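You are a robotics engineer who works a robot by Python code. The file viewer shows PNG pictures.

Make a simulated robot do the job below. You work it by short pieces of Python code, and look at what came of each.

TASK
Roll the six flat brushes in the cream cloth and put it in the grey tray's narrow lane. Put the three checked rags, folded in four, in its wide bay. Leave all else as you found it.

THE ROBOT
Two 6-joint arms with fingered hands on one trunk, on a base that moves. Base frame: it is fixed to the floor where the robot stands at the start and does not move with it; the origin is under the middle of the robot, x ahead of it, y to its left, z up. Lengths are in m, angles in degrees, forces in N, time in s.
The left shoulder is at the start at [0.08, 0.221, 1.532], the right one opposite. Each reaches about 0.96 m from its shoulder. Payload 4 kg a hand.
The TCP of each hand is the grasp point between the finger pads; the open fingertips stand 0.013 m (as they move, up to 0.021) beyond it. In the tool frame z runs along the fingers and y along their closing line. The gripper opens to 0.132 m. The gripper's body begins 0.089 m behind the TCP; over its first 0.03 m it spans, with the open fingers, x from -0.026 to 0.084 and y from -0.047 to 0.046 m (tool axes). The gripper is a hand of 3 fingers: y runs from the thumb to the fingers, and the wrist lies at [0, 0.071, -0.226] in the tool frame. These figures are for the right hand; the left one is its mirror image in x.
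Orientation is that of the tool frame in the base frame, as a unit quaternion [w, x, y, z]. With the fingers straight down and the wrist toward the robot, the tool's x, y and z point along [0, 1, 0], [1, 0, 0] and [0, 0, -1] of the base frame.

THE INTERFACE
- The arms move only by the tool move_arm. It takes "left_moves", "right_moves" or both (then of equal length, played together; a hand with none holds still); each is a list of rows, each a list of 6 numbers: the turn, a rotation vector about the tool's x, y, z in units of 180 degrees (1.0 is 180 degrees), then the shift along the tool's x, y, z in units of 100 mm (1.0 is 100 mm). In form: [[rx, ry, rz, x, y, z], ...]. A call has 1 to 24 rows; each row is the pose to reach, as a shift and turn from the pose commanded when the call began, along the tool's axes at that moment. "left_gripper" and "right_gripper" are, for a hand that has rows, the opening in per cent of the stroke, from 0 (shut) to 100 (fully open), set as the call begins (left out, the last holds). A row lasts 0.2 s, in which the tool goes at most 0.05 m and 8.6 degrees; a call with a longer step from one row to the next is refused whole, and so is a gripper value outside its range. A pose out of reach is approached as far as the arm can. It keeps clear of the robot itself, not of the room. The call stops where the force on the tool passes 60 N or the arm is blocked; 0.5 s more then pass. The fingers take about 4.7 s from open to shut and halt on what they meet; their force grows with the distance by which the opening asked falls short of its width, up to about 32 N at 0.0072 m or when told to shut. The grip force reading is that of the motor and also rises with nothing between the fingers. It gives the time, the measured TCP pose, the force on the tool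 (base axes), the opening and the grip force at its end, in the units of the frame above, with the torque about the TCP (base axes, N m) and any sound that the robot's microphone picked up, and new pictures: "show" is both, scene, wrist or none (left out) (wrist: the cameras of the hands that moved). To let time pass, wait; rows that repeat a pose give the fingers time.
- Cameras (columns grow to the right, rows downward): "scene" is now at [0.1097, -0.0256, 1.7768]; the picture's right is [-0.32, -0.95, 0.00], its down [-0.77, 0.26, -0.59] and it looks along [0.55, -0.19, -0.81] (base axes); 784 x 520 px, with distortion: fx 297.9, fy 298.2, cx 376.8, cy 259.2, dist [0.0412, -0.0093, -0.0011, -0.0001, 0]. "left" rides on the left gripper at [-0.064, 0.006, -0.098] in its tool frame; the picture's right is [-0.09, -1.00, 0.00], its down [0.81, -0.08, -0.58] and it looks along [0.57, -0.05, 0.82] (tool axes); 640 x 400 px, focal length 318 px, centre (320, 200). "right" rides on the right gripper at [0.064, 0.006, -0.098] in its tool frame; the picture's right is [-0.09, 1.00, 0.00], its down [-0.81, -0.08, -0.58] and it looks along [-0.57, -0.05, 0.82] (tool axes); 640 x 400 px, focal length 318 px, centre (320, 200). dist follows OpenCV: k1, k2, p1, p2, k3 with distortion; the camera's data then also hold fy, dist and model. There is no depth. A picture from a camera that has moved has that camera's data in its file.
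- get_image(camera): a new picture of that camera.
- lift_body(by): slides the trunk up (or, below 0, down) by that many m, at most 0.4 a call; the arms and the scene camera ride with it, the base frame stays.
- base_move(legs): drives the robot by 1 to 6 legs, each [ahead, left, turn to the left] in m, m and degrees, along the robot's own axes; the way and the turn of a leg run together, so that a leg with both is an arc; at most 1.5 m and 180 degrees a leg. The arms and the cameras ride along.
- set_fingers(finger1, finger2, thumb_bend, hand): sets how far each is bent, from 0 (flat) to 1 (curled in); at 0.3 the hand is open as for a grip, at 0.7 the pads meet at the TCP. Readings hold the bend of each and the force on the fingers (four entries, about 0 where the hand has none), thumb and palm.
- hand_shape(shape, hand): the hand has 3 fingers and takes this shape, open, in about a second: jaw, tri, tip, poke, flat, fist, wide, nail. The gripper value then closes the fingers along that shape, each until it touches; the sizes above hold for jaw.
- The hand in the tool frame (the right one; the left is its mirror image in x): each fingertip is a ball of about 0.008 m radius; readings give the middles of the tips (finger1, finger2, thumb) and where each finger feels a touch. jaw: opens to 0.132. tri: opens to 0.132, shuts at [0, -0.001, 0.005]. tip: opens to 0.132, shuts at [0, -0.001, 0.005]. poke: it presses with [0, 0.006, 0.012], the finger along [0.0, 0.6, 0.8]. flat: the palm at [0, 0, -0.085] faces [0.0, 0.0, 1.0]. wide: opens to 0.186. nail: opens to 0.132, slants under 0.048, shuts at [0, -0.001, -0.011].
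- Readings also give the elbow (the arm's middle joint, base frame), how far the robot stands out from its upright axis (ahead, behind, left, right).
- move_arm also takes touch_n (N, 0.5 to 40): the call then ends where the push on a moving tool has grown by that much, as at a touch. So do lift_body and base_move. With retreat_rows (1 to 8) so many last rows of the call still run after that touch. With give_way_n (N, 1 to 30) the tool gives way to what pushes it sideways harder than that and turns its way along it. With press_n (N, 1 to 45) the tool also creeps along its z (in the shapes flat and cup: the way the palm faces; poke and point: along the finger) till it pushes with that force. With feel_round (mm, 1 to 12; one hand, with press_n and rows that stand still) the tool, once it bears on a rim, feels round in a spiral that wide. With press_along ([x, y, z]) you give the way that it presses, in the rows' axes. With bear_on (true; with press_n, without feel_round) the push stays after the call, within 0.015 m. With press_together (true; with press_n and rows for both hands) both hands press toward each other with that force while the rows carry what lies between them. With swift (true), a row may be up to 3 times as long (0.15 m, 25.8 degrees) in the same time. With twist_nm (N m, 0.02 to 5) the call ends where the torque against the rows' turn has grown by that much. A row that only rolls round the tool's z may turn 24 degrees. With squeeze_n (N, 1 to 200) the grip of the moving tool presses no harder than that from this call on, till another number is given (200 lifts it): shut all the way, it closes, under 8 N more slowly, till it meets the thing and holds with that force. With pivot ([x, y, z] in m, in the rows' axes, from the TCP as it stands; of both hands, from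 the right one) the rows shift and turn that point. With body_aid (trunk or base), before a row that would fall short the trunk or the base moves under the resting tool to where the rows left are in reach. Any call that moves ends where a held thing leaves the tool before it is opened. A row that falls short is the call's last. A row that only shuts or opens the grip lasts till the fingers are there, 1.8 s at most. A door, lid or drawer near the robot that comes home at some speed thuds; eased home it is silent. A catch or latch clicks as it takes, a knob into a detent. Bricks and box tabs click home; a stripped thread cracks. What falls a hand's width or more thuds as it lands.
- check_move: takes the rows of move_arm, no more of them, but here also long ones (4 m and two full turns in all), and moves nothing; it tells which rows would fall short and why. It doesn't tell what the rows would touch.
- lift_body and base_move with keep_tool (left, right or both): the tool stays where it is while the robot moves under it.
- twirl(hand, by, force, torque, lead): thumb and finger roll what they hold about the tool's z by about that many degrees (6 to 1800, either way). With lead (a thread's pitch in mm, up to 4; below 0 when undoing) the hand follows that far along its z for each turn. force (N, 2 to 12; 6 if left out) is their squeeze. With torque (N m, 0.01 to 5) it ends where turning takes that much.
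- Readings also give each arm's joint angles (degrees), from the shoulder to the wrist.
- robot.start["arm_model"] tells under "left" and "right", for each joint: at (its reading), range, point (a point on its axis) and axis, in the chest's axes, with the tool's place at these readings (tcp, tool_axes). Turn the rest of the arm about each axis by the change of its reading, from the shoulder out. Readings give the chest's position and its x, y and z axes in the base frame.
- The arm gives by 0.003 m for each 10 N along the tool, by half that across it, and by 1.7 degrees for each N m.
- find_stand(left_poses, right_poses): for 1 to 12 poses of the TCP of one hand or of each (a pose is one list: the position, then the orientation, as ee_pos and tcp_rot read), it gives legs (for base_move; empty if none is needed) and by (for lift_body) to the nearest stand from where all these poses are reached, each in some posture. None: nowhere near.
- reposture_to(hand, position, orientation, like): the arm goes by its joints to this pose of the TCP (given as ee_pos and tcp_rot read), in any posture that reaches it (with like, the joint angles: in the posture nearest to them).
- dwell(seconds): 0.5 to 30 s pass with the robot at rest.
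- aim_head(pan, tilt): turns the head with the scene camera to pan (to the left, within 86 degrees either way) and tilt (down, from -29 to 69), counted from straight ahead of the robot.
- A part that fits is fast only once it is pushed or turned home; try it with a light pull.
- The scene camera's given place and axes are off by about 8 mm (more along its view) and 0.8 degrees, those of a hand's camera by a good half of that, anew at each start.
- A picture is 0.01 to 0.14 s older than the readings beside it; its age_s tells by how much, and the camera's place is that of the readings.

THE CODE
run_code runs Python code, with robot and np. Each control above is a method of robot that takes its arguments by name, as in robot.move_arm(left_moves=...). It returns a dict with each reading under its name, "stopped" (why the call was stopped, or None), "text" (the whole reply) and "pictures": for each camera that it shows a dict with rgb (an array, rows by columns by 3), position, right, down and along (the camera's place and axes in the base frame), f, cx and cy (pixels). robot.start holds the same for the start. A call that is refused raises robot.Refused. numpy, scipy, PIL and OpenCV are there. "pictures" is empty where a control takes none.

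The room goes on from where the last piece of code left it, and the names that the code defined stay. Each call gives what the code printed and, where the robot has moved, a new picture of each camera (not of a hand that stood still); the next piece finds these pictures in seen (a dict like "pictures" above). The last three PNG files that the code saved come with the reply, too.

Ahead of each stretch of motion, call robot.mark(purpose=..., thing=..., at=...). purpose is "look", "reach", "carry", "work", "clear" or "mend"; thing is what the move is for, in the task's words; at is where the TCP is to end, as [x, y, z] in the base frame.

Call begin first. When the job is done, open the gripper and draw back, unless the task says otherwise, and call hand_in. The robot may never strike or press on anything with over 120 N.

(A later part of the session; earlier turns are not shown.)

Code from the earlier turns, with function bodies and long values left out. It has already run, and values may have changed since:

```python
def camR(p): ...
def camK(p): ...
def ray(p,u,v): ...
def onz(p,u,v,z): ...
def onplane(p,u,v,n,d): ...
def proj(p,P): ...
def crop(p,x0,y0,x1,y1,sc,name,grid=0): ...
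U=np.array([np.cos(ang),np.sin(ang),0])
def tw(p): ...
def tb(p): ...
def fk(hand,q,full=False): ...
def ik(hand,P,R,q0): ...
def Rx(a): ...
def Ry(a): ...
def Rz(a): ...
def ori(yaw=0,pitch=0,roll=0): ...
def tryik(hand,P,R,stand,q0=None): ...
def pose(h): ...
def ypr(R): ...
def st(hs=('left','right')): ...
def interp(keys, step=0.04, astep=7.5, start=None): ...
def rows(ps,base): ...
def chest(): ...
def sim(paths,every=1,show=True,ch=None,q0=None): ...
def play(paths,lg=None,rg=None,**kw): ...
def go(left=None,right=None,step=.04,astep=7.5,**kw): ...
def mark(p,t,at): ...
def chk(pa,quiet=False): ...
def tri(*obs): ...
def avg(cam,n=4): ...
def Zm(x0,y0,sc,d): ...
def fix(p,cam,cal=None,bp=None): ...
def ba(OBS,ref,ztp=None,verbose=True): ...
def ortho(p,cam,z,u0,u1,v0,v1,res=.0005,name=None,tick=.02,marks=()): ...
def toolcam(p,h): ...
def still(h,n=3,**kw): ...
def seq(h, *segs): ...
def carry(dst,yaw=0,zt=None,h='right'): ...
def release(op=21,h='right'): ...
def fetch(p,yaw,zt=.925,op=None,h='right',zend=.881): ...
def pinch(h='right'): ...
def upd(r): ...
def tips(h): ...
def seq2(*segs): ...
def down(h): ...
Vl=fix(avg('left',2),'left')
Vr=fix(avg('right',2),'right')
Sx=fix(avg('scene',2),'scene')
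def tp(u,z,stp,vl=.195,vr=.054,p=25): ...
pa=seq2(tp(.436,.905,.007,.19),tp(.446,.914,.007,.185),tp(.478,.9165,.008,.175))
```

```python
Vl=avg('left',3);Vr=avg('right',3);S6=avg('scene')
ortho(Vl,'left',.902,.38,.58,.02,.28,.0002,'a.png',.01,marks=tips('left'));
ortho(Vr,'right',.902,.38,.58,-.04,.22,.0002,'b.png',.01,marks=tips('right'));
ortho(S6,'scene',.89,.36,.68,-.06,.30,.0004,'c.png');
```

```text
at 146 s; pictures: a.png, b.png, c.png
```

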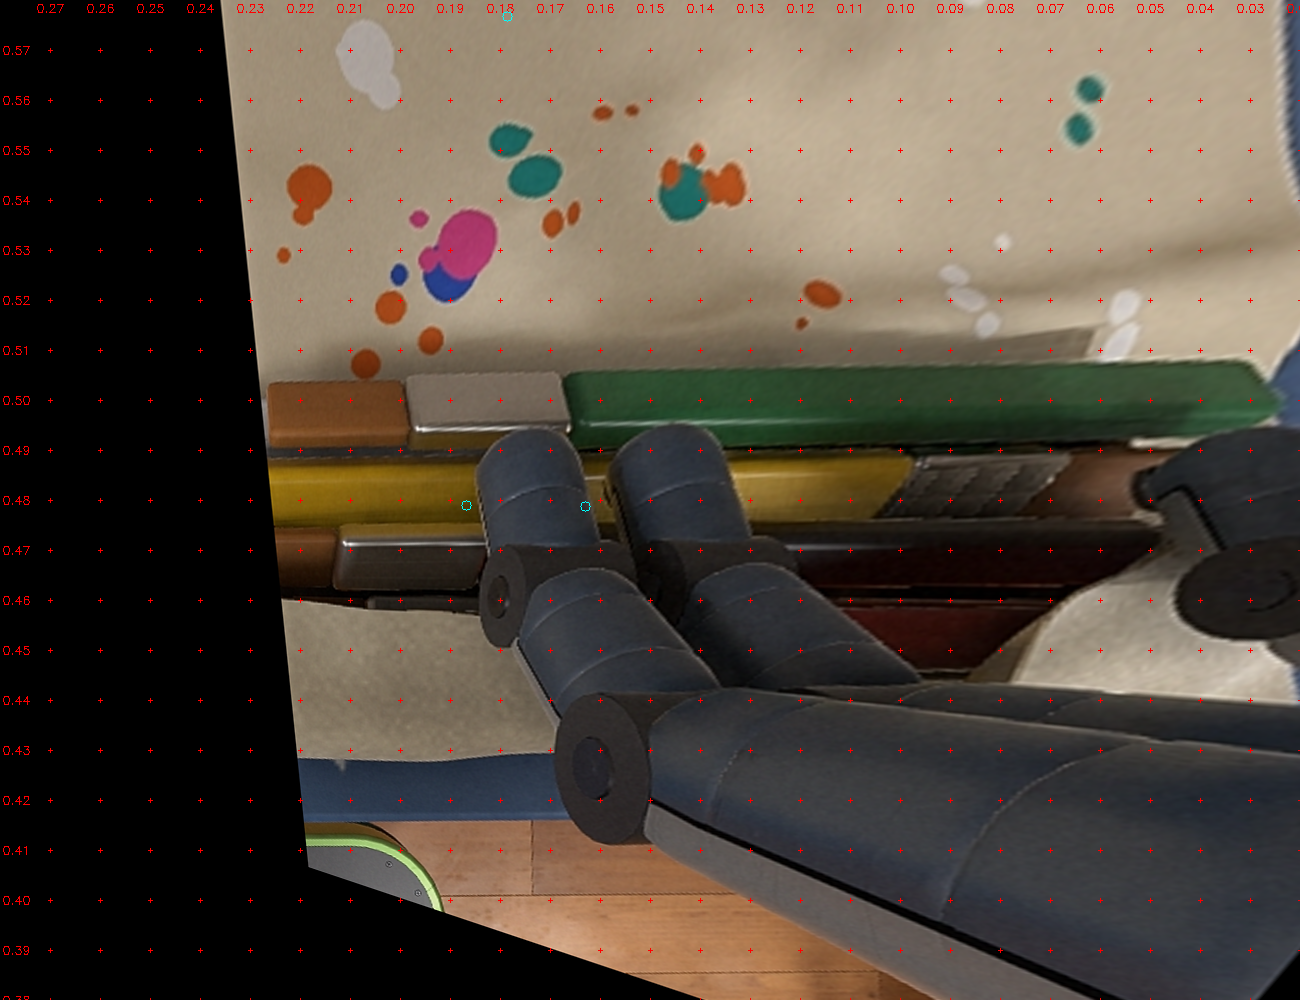

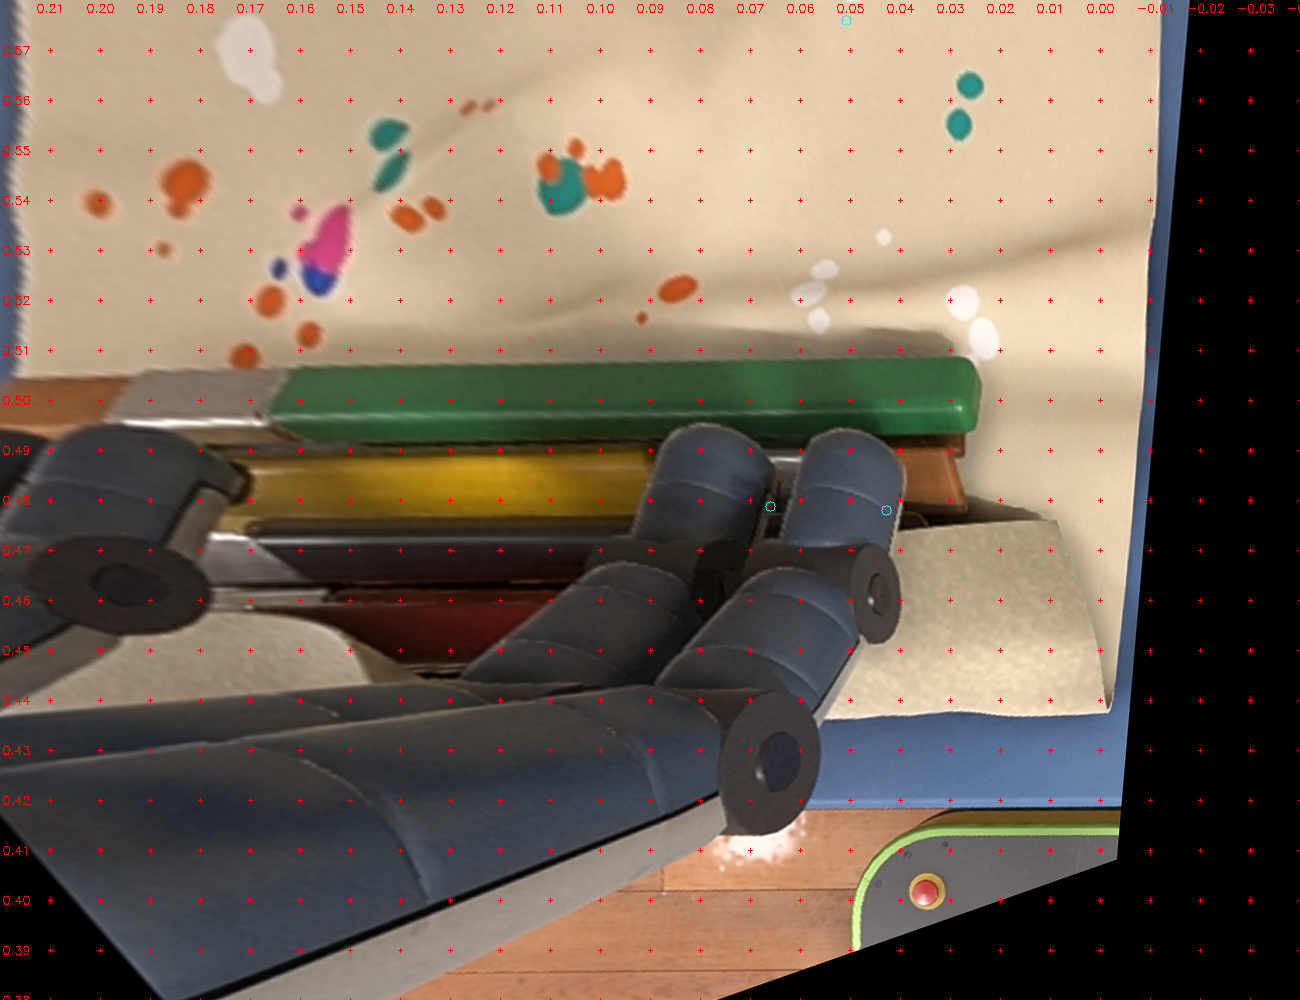

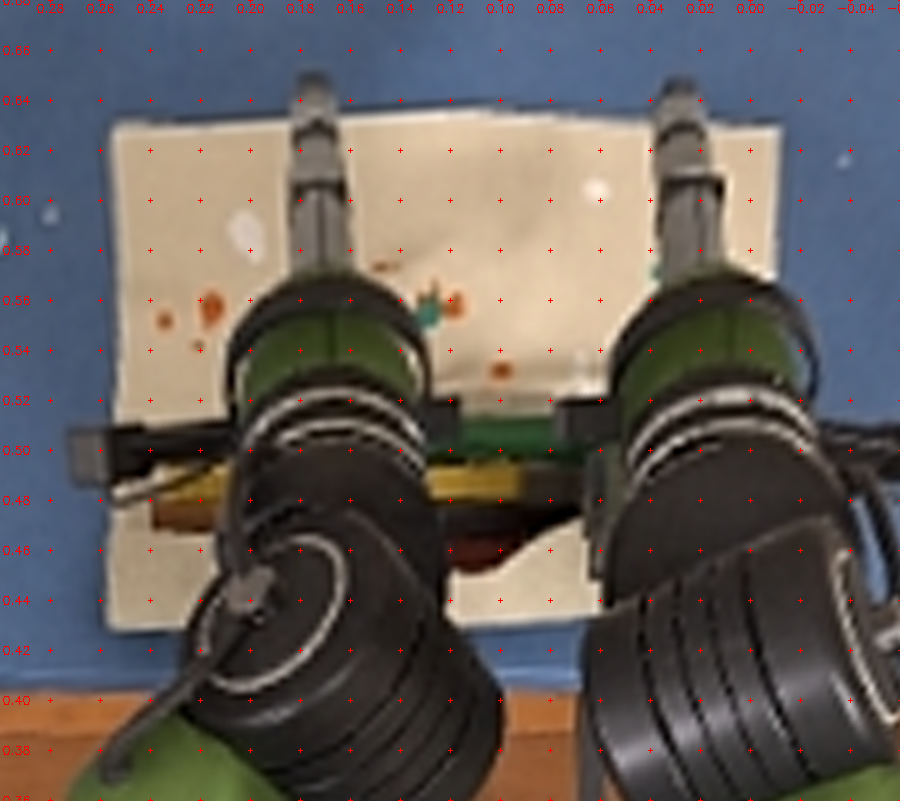

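```python
mark('reach','cream cloth',[.435,.054,.915])
pa=seq2(tp(.445,.915,.009,.18),tp(.424,.904,.008,.185))
if chk(pa,True): play(pa)
st(); print(tips('left'),tips('right'))
```

```text
t 148.5 stopped None
left [0.4354 0.1845 0.9149] ypr [ 2.1 25.2  0.2] F [ 1.2 -0.3 -0.2] open 0.1027 grip 0.1 [0.1, 0.0, 0.1, 0.0, 0.0, 0.0] q [-54.6, -15.6, 0.0, 116.7, -55.9, -65.3, -115.7]
right [0.4369 0.0543 0.9158] ypr [-2.2 25.4 -0.3] F [-4.8 -0.6  0.3] open 0.1024 grip 0.1 [0.0, 0.0, 0.0, 0.0, 0.0, 0.0] q [-29.3, -30.6, 0.0, 126.9, -43.4, -43.3, -130.6]
[[0.4229 0.196  0.9035]
 [0.4228 0.1722 0.9035]
 [0.5207 0.1879 0.9684]] [[0.424  0.0435 0.9041]
 [0.425  0.0667 0.9045]
 [0.5214 0.0508 0.9687]]
at 148 s; pictures: scene, right, left
```

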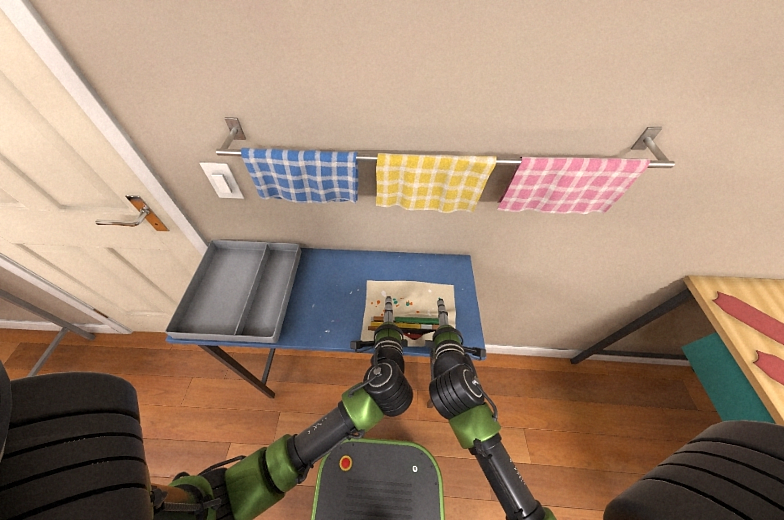

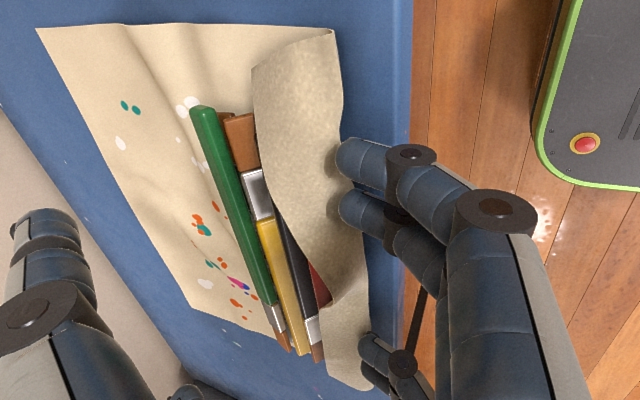

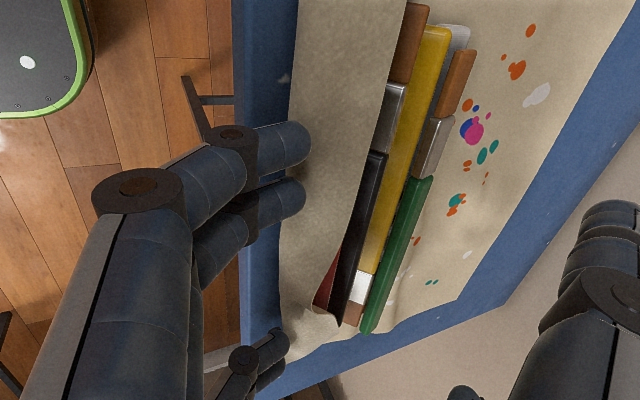

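```python
mark('reach','flat brushes',[.473,.068,.894])
pa=seq2((([.44,.185,.925],ori(2,22)),([.44,.056,.925],ori(-2,22)),.003),(([.468,.19,.925],ori(1,4)),([.470,.066,.925],ori(-1,4)),.006),(([.472,.19,.908],ori(1,0)),([.474,.066,.908],ori(-1,0)),.008))
if chk(pa,True): play(pa,lg=78,rg=78)
st(); print(tips('left'),tips('right'))
Vl=avg('left',3);Vr=avg('right',3)
ortho(Vl,'left',.892,.38,.58,.02,.28,.0002,'a.png',.01,marks=tips('left'));
ortho(Vr,'right',.892,.38,.58,-.04,.22,.0002,'b.png',.01,marks=tips('right'));
```

```text
t 152.1 stopped None
left [0.472  0.1901 0.9076] ypr [ 1.  -0.4 -0.3] F [0.  0.5 0. ] open 0.1018 grip 0.0 [0.0, 0.0, 0.0, 0.0, 0.0, 0.0] q [-37.2, -1.8, 0.0, 111.2, -23.6, -77.3, -143.3]
right [0.4735 0.0656 0.9074] ypr [-1.1 -0.3  0.1] F [-0.3 -1.  -0.4] open 0.1027 grip 0.1 [0.0, 0.0, 0.0, 0.0, 0.0, 0.0] q [-19.0, -10.3, 0.0, 119.7, -13.4, -71.9, -159.9]
[[0.4137 0.2008 0.9033]
 [0.4123 0.177  0.9036]
 [0.5333 0.1909 0.9031]] [[0.4144 0.0552 0.9026]
 [0.4138 0.0784 0.902 ]
 [0.5329 0.0651 0.903 ]]
at 152 s; pictures: scene, right, left, a.png, b.png
```

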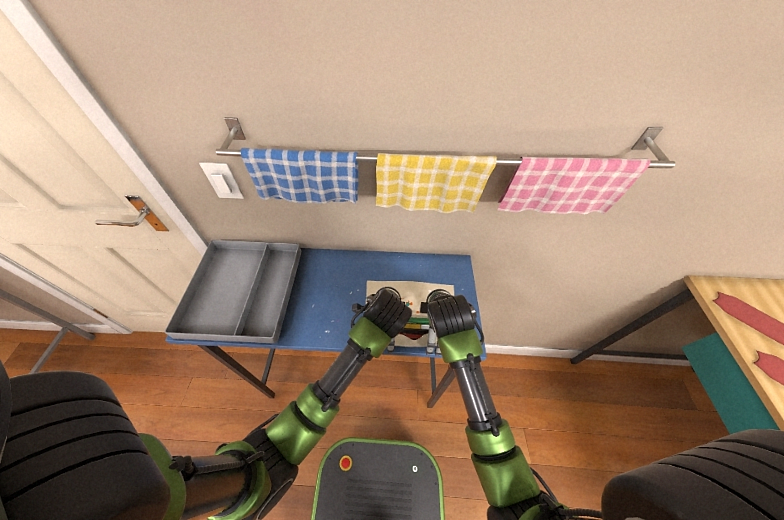

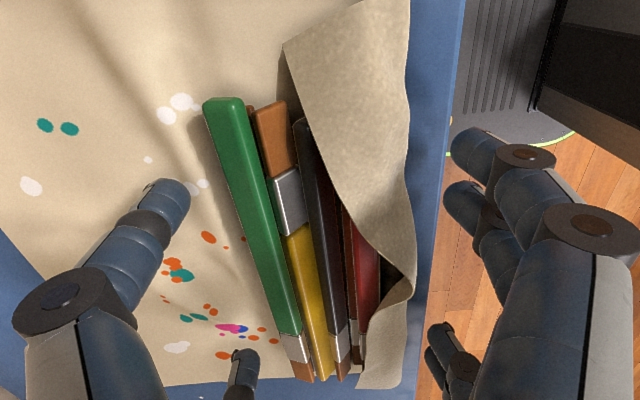

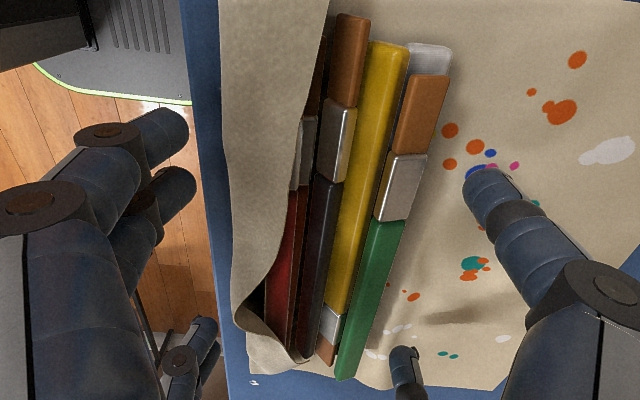

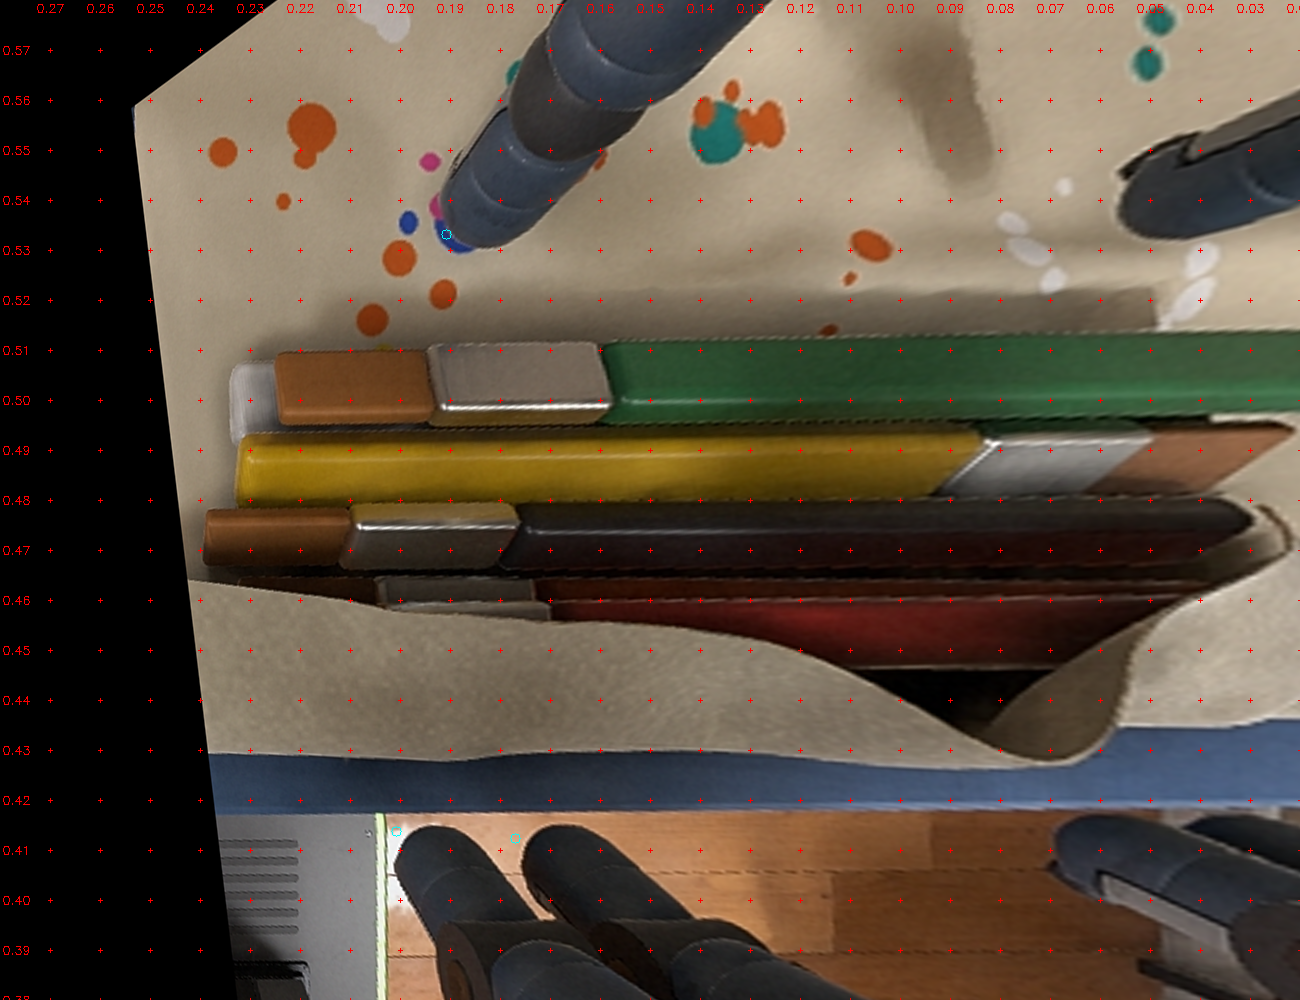

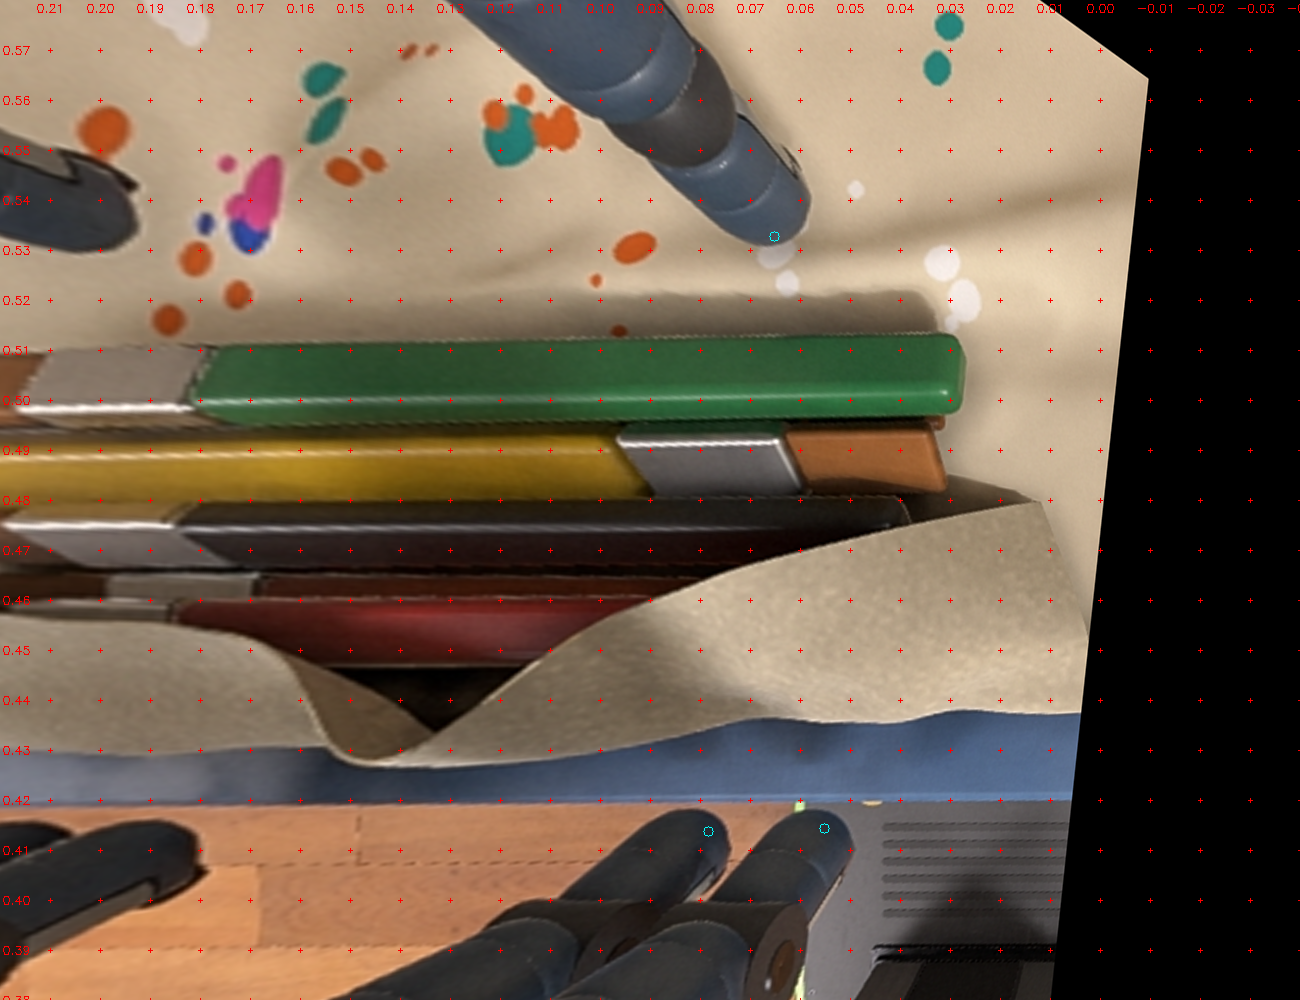

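```python
mark('work','flat brushes',[.468,.066,.895])
pa=seq2((([.467,.19,.8952],ori(1,0)),([.468,.066,.8952],ori(-1,0)),.007))
play(pa)
still(['left','right'],2,left_gripper=36,right_gripper=36,squeeze_n=3)
st(); print(tips('left'),tips('right'))
```

```text
t 154.7 stopped None
left [0.4667 0.1902 0.8955] ypr [ 1.  -0.   0.2] F [-0.2  0.2  0.4] open 0.0502 grip 3.2 [0.1, 0.0, 0.0, 0.1, 2.8, 0.0] q [-38.1, -2.8, 0.0, 110.2, -24.8, -75.6, -141.8]
right [0.4686 0.0666 0.8953] ypr [-0.7  0.1  0.2] F [-0.4 -0.4  0.3] open 0.0512 grip 3.3 [0.1, 0.1, 0.1, 0.1, 2.2, 0.0] q [-19.4, -11.7, 0.0, 118.8, -13.6, -69.2, -159.3]
[[0.4327 0.2017 0.8907]
 [0.4332 0.1772 0.8903]
 [0.5005 0.1907 0.8914]] [[0.4353 0.055  0.89  ]
 [0.435  0.0794 0.8904]
 [0.5019 0.0658 0.891 ]]
at 155 s; pictures: scene, right, left
```

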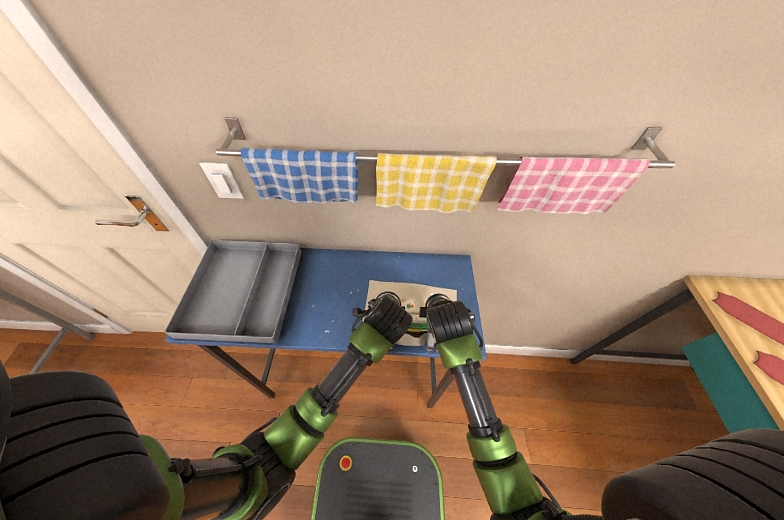

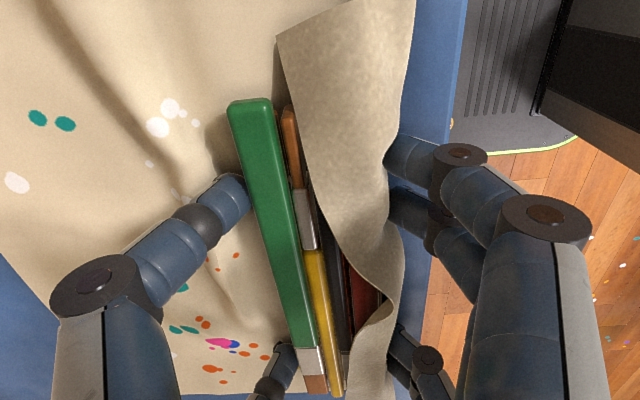

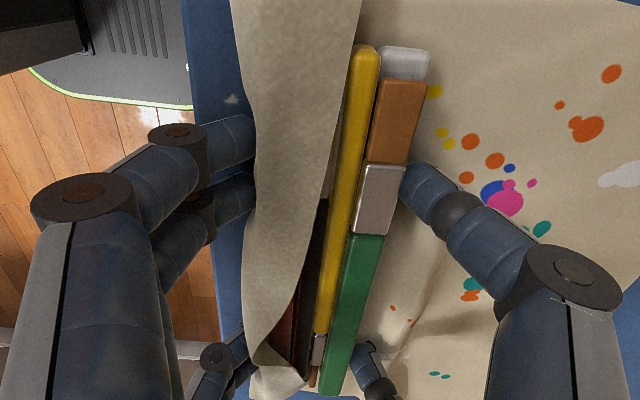

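```python
Vl=avg('left',3);Vr=avg('right',3);S6=avg('scene')
ortho(Vl,'left',.902,.40,.56,.02,.28,.0002,'a.png',.01,marks=tips('left'));
ortho(Vr,'right',.902,.40,.56,-.04,.22,.0002,'b.png',.01,marks=tips('right'));
ortho(S6,'scene',.885,.36,.68,-.06,.30,.0004,'c.png');
```

```text
at 155 s; pictures: a.png, b.png, c.png
```

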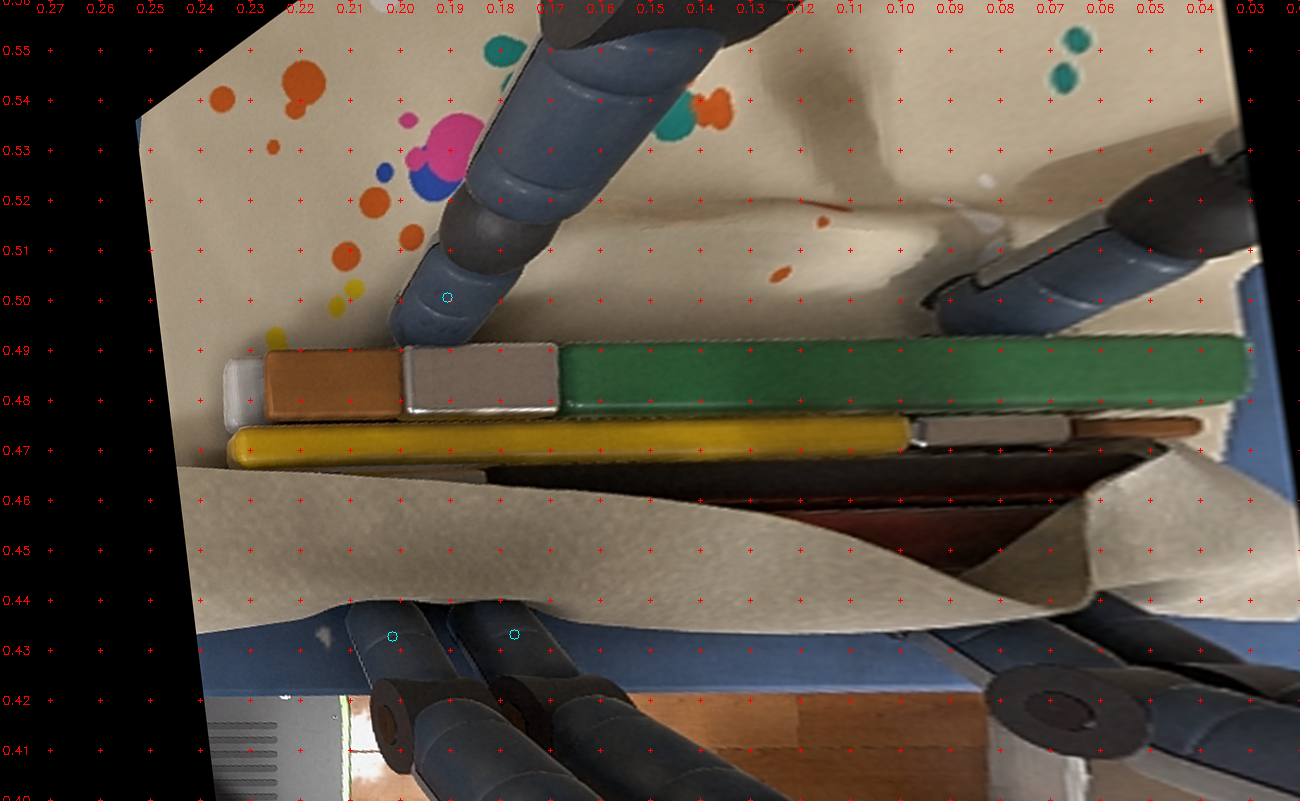

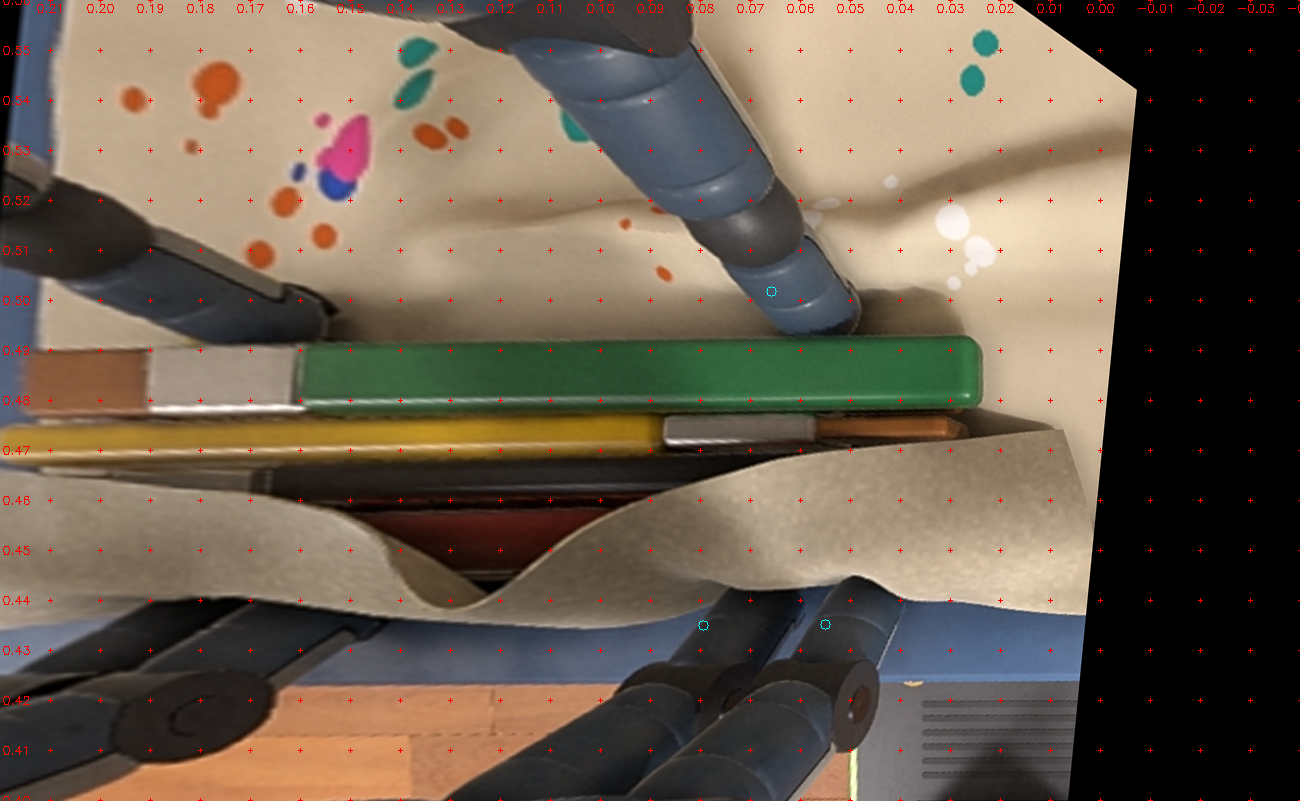

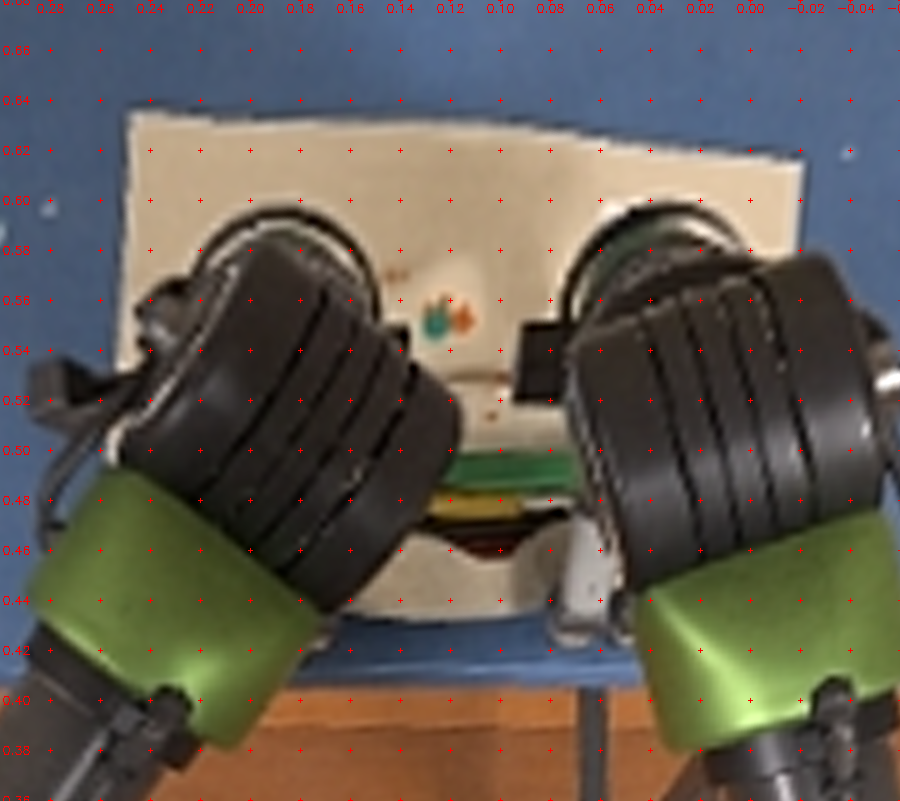

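```python
def fp(u,z,stp,vl,vr,p,y=.041,yl=0,yr=0):
    o=ori(0,p)@np.array([0,y,.005])
    return (([u-o[0],vl,z-o[2]],ori(yl,p)),([u-o[0],vr,z-o[2]],ori(yr,p)),stp)
mark('work','cream cloth',[.52,.10,.925])
still(['left','right'],1,left_gripper=50,right_gripper=50)
pa=seq2(fp(.420,.903,.008,.195,.072,5),fp(.416,.909,.015,.228,.118,20),fp(.437,.9125,.008,.228,.118,20),fp(.478,.9125,.008,.228,.105,20),fp(.51,.93,.02,.215,.08,15))
if chk(pa,True): play(pa)
st(); print(tips('left'),tips('right'))
pa=seq2((([.588,.195,.925],ori(-1,0)),([.582,.056,.925],ori(-6,0)),.02))
mark('reach','cream cloth',[.582,.056,.895])
if chk(pa,True): play(pa,lg=36,rg=36)
Vl=avg('left',3);Vr=avg('right',3);S6=avg('scene')
ortho(Vl,'left',.882,.42,.68,.02,.30,.00025,'a.png',.01,marks=tips('left'));
ortho(Vr,'right',.882,.42,.68,-.04,.24,.00025,'b.png',.01,marks=tips('right'));
```

```text
t 160.1 stopped None
left [0.548  0.2151 0.9459] ypr [ 0.3 15.1 -0.1] F [-0.  -0.5 -0.8] open 0.0662 grip 0.0 [0.0, 0.0, 0.1, 0.1, 0.1, 0.1] q [-32.3, -1.3, 0.0, 112.7, -29.1, -64.1, -146.2]
right [0.5478 0.0797 0.9449] ypr [-0.3 14.9 -0.2] F [-2.5 -0.5 -0.1] open 0.0653 grip 0.1 [0.1, 0.0, 0.0, 0.1, 0.0, 0.1] q [-20.4, -6.7, 0.0, 118.2, -19.8, -59.8, -157.6]
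[[0.5097 0.2279 0.9293]
 [0.5105 0.2026 0.9289]
 [0.5895 0.2155 0.953 ]] [[0.5104 0.0683 0.9296]
 [0.5094 0.0922 0.9294]
 [0.5904 0.0797 0.9518]]
at 161 s; pictures: scene, right, left, a.png, b.png
```

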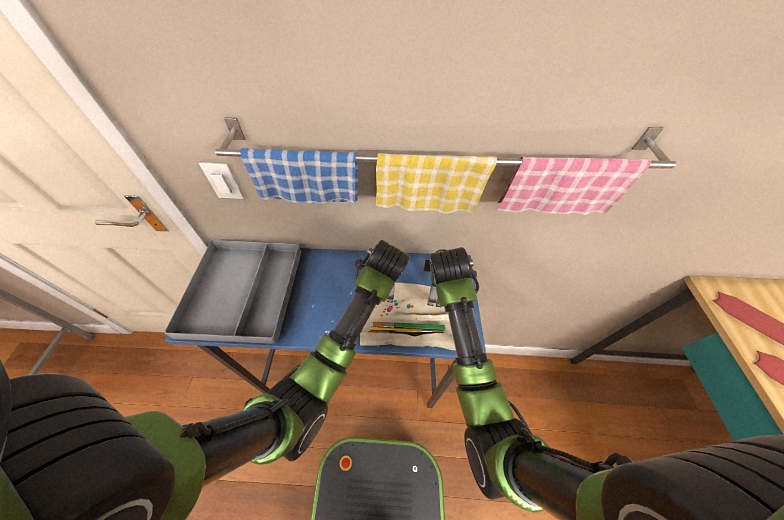

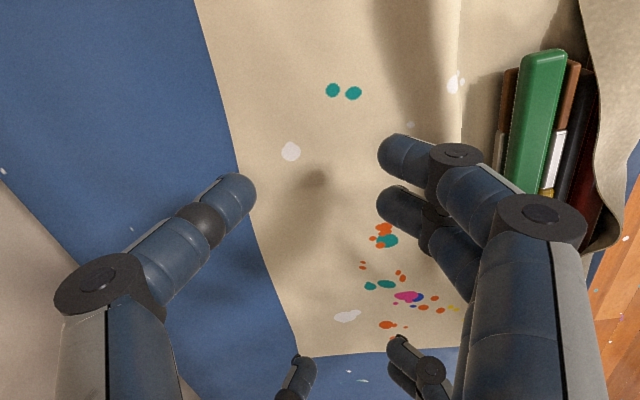

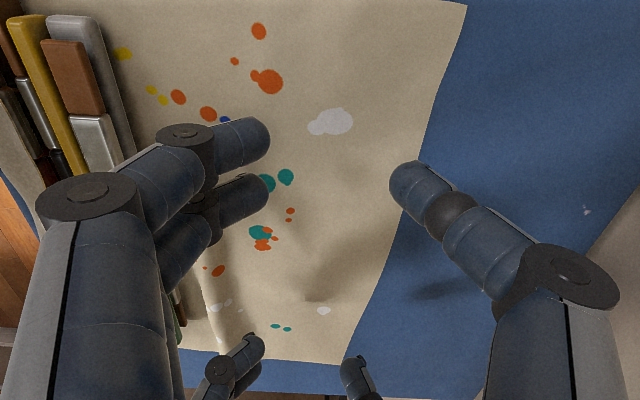

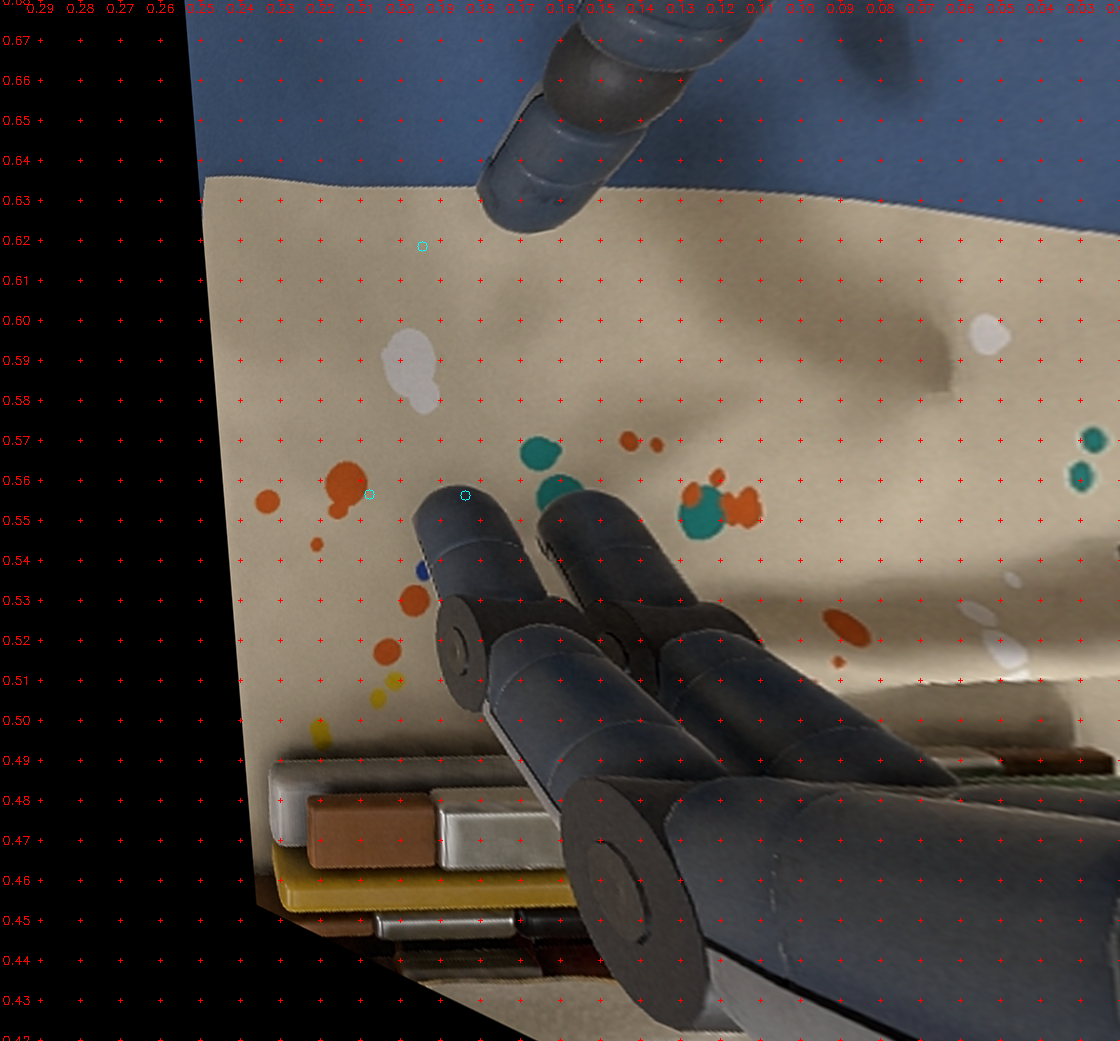

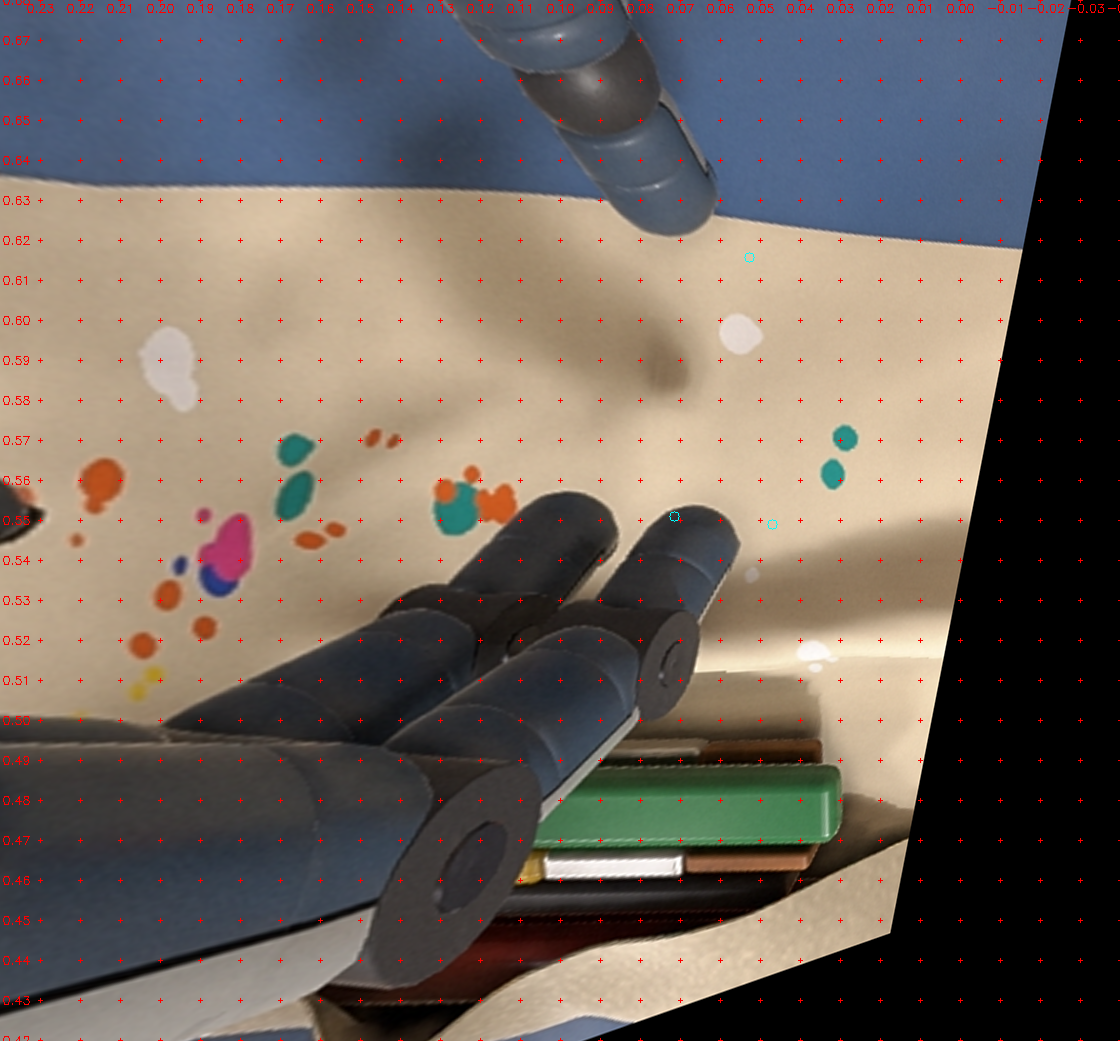

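```python
ortho(S6,'scene',.90,.38,.68,-.06,.30,.0003,'c.png');
st()
```

```text
t 161.3 stopped None
left [0.5878 0.1949 0.9252] ypr [-1.2 -0.1  0.1] F [-0.3 -0.1 -1.1] open 0.0467 grip 0.1 [0.0, 0.0, 0.0, 0.1, 0.0, 0.0] q [-28.0, 12.7, 0.0, 96.7, -17.5, -73.2, -153.9]
right [0.5825 0.056  0.9258] ypr [-6.   0.1  0.2] F [-0.4 -0.6 -0.2] open 0.0474 grip 0.0 [0.0, 0.0, 0.0, 0.0, 0.0, 0.0] q [-13.5, 5.6, 0.0, 105.9, -13.0, -73.3, -160.8]
at 161 s; pictures: c.png
```

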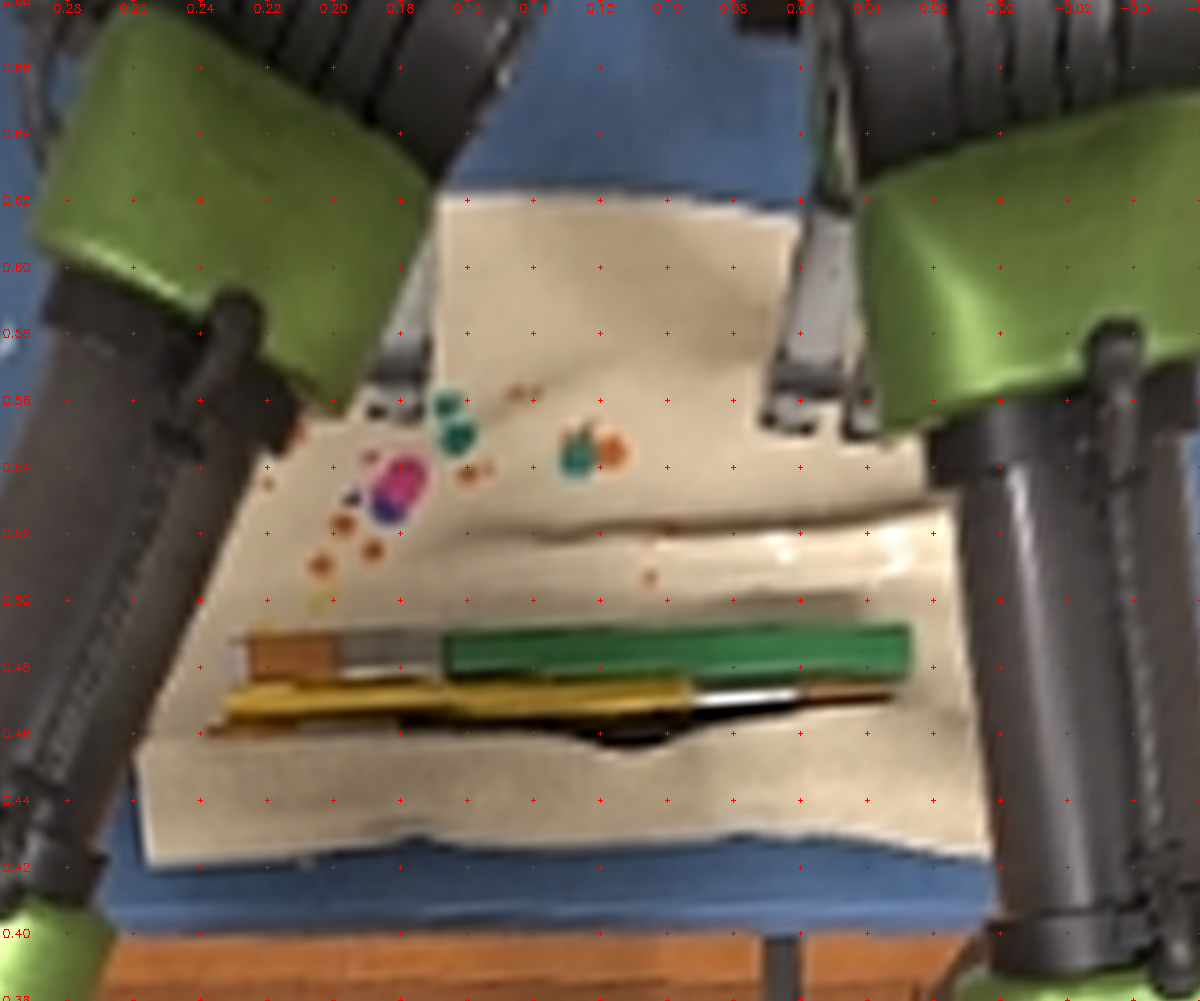

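```python
pa=seq2((([.595,.195,.897],ori(-1,-.6)),([.586,.056,.897],ori(-6,-.6)),.009))
if chk(pa,True): play(pa)
still(['left','right'],6,press_n=9,squeeze_n=200); st(); print(tips('left'),tips('right'))
still(['left','right'],5,press_n=9,left_gripper=0,right_gripper=0); st(); print(tips('left'),tips('right'))
```

```text
t 165.0 stopped None
left [0.5957 0.1949 0.8945] ypr [-1.1 -0.2 -0. ] F [-0.9  0.6  8.7] open 0.048 grip 0.1 [0.0, 0.0, 0.0, 0.0, 0.1, 0.0] q [-27.4, 13.2, 0.0, 90.6, -17.7, -68.0, -152.6]
right [0.5859 0.0559 0.8948] ypr [-6.1 -0.3 -0.4] F [-0.6 -2.4  9. ] open 0.047 grip 0.0 [0.0, 0.1, 0.0, 0.0, 0.0, 0.0] q [-13.6, 5.7, 0.0, 100.4, -13.9, -68.7, -159.6]
[[0.5636 0.2074 0.8898]
 [0.5635 0.1832 0.8909]
 [0.6275 0.1943 0.8901]] [[0.5526 0.0476 0.8906]
 [0.5543 0.0714 0.8897]
 [0.6183 0.0524 0.8905]]
t 168.7 stopped None
left [0.5959 0.1942 0.8944] ypr [-1.2 -0.5  0.1] F [-0.5 -2.1  8.1] open 0.0 grip 32.6 [0.1, 0.0, 0.1, 0.1, 0.0, 0.0] q [-27.4, 13.3, 0.0, 90.5, -17.5, -68.2, -152.7]
right [0.586  0.0567 0.8944] ypr [-6.  -0.5 -0.5] F [-0.2  0.5  8.4] open 0.0 grip 31.8 [0.0, 0.1, 0.0, 0.0, 0.0, 0.0] q [-13.7, 5.8, 0.0, 100.3, -13.7, -69.0, -159.7]
[[0.5941 0.2069 0.8888]
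 [0.5933 0.1821 0.89  ]
 [0.6043 0.1935 0.8917]] [[0.582  0.0452 0.8896]
 [0.5844 0.069  0.8899]
 [0.5922 0.0553 0.8913]]
at 169 s; pictures: scene, right, left
```

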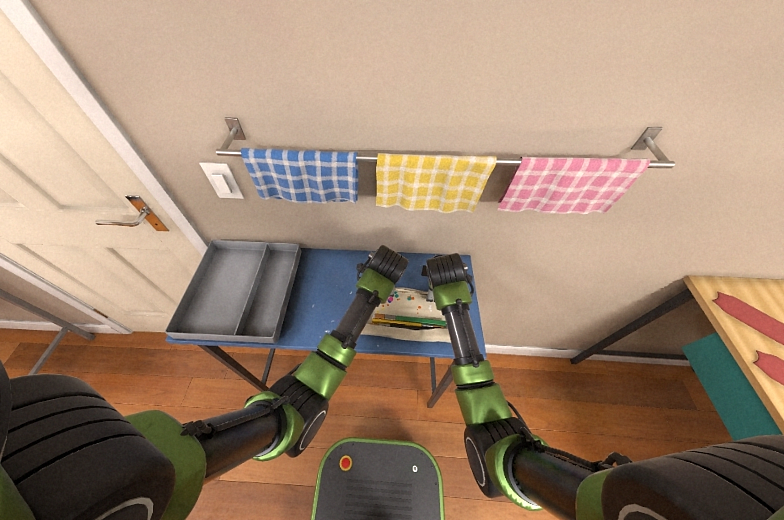

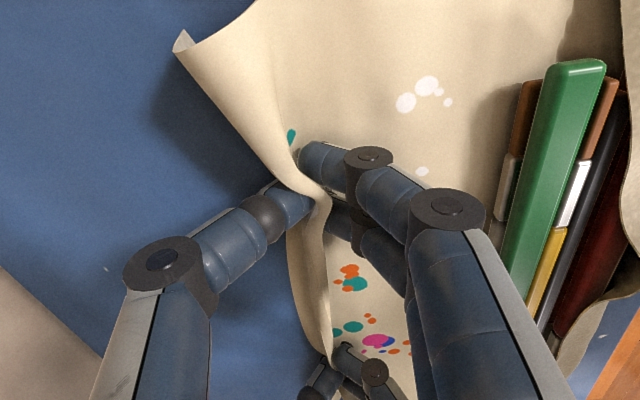

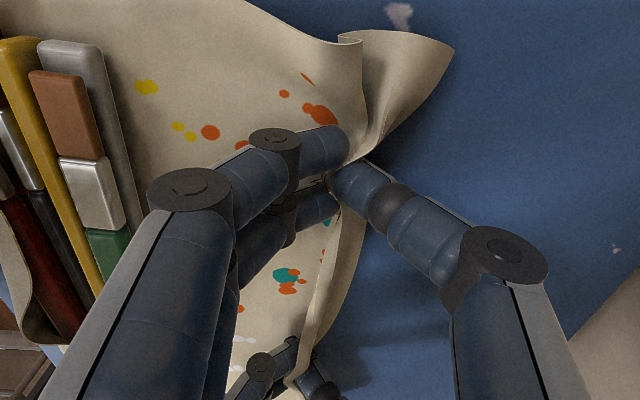

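```python
Vl=avg('left',3);Vr=avg('right',3);S6=avg('scene')
ortho(Vl,'left',.882,.42,.66,.02,.30,.00025,'a.png',.01,marks=tips('left'));
ortho(Vr,'right',.882,.42,.66,-.04,.24,.00025,'b.png',.01,marks=tips('right'));
ortho(S6,'scene',.90,.38,.68,-.06,.30,.0003,'c.png');
```

```text
at 169 s; pictures: a.png, b.png, c.png
```

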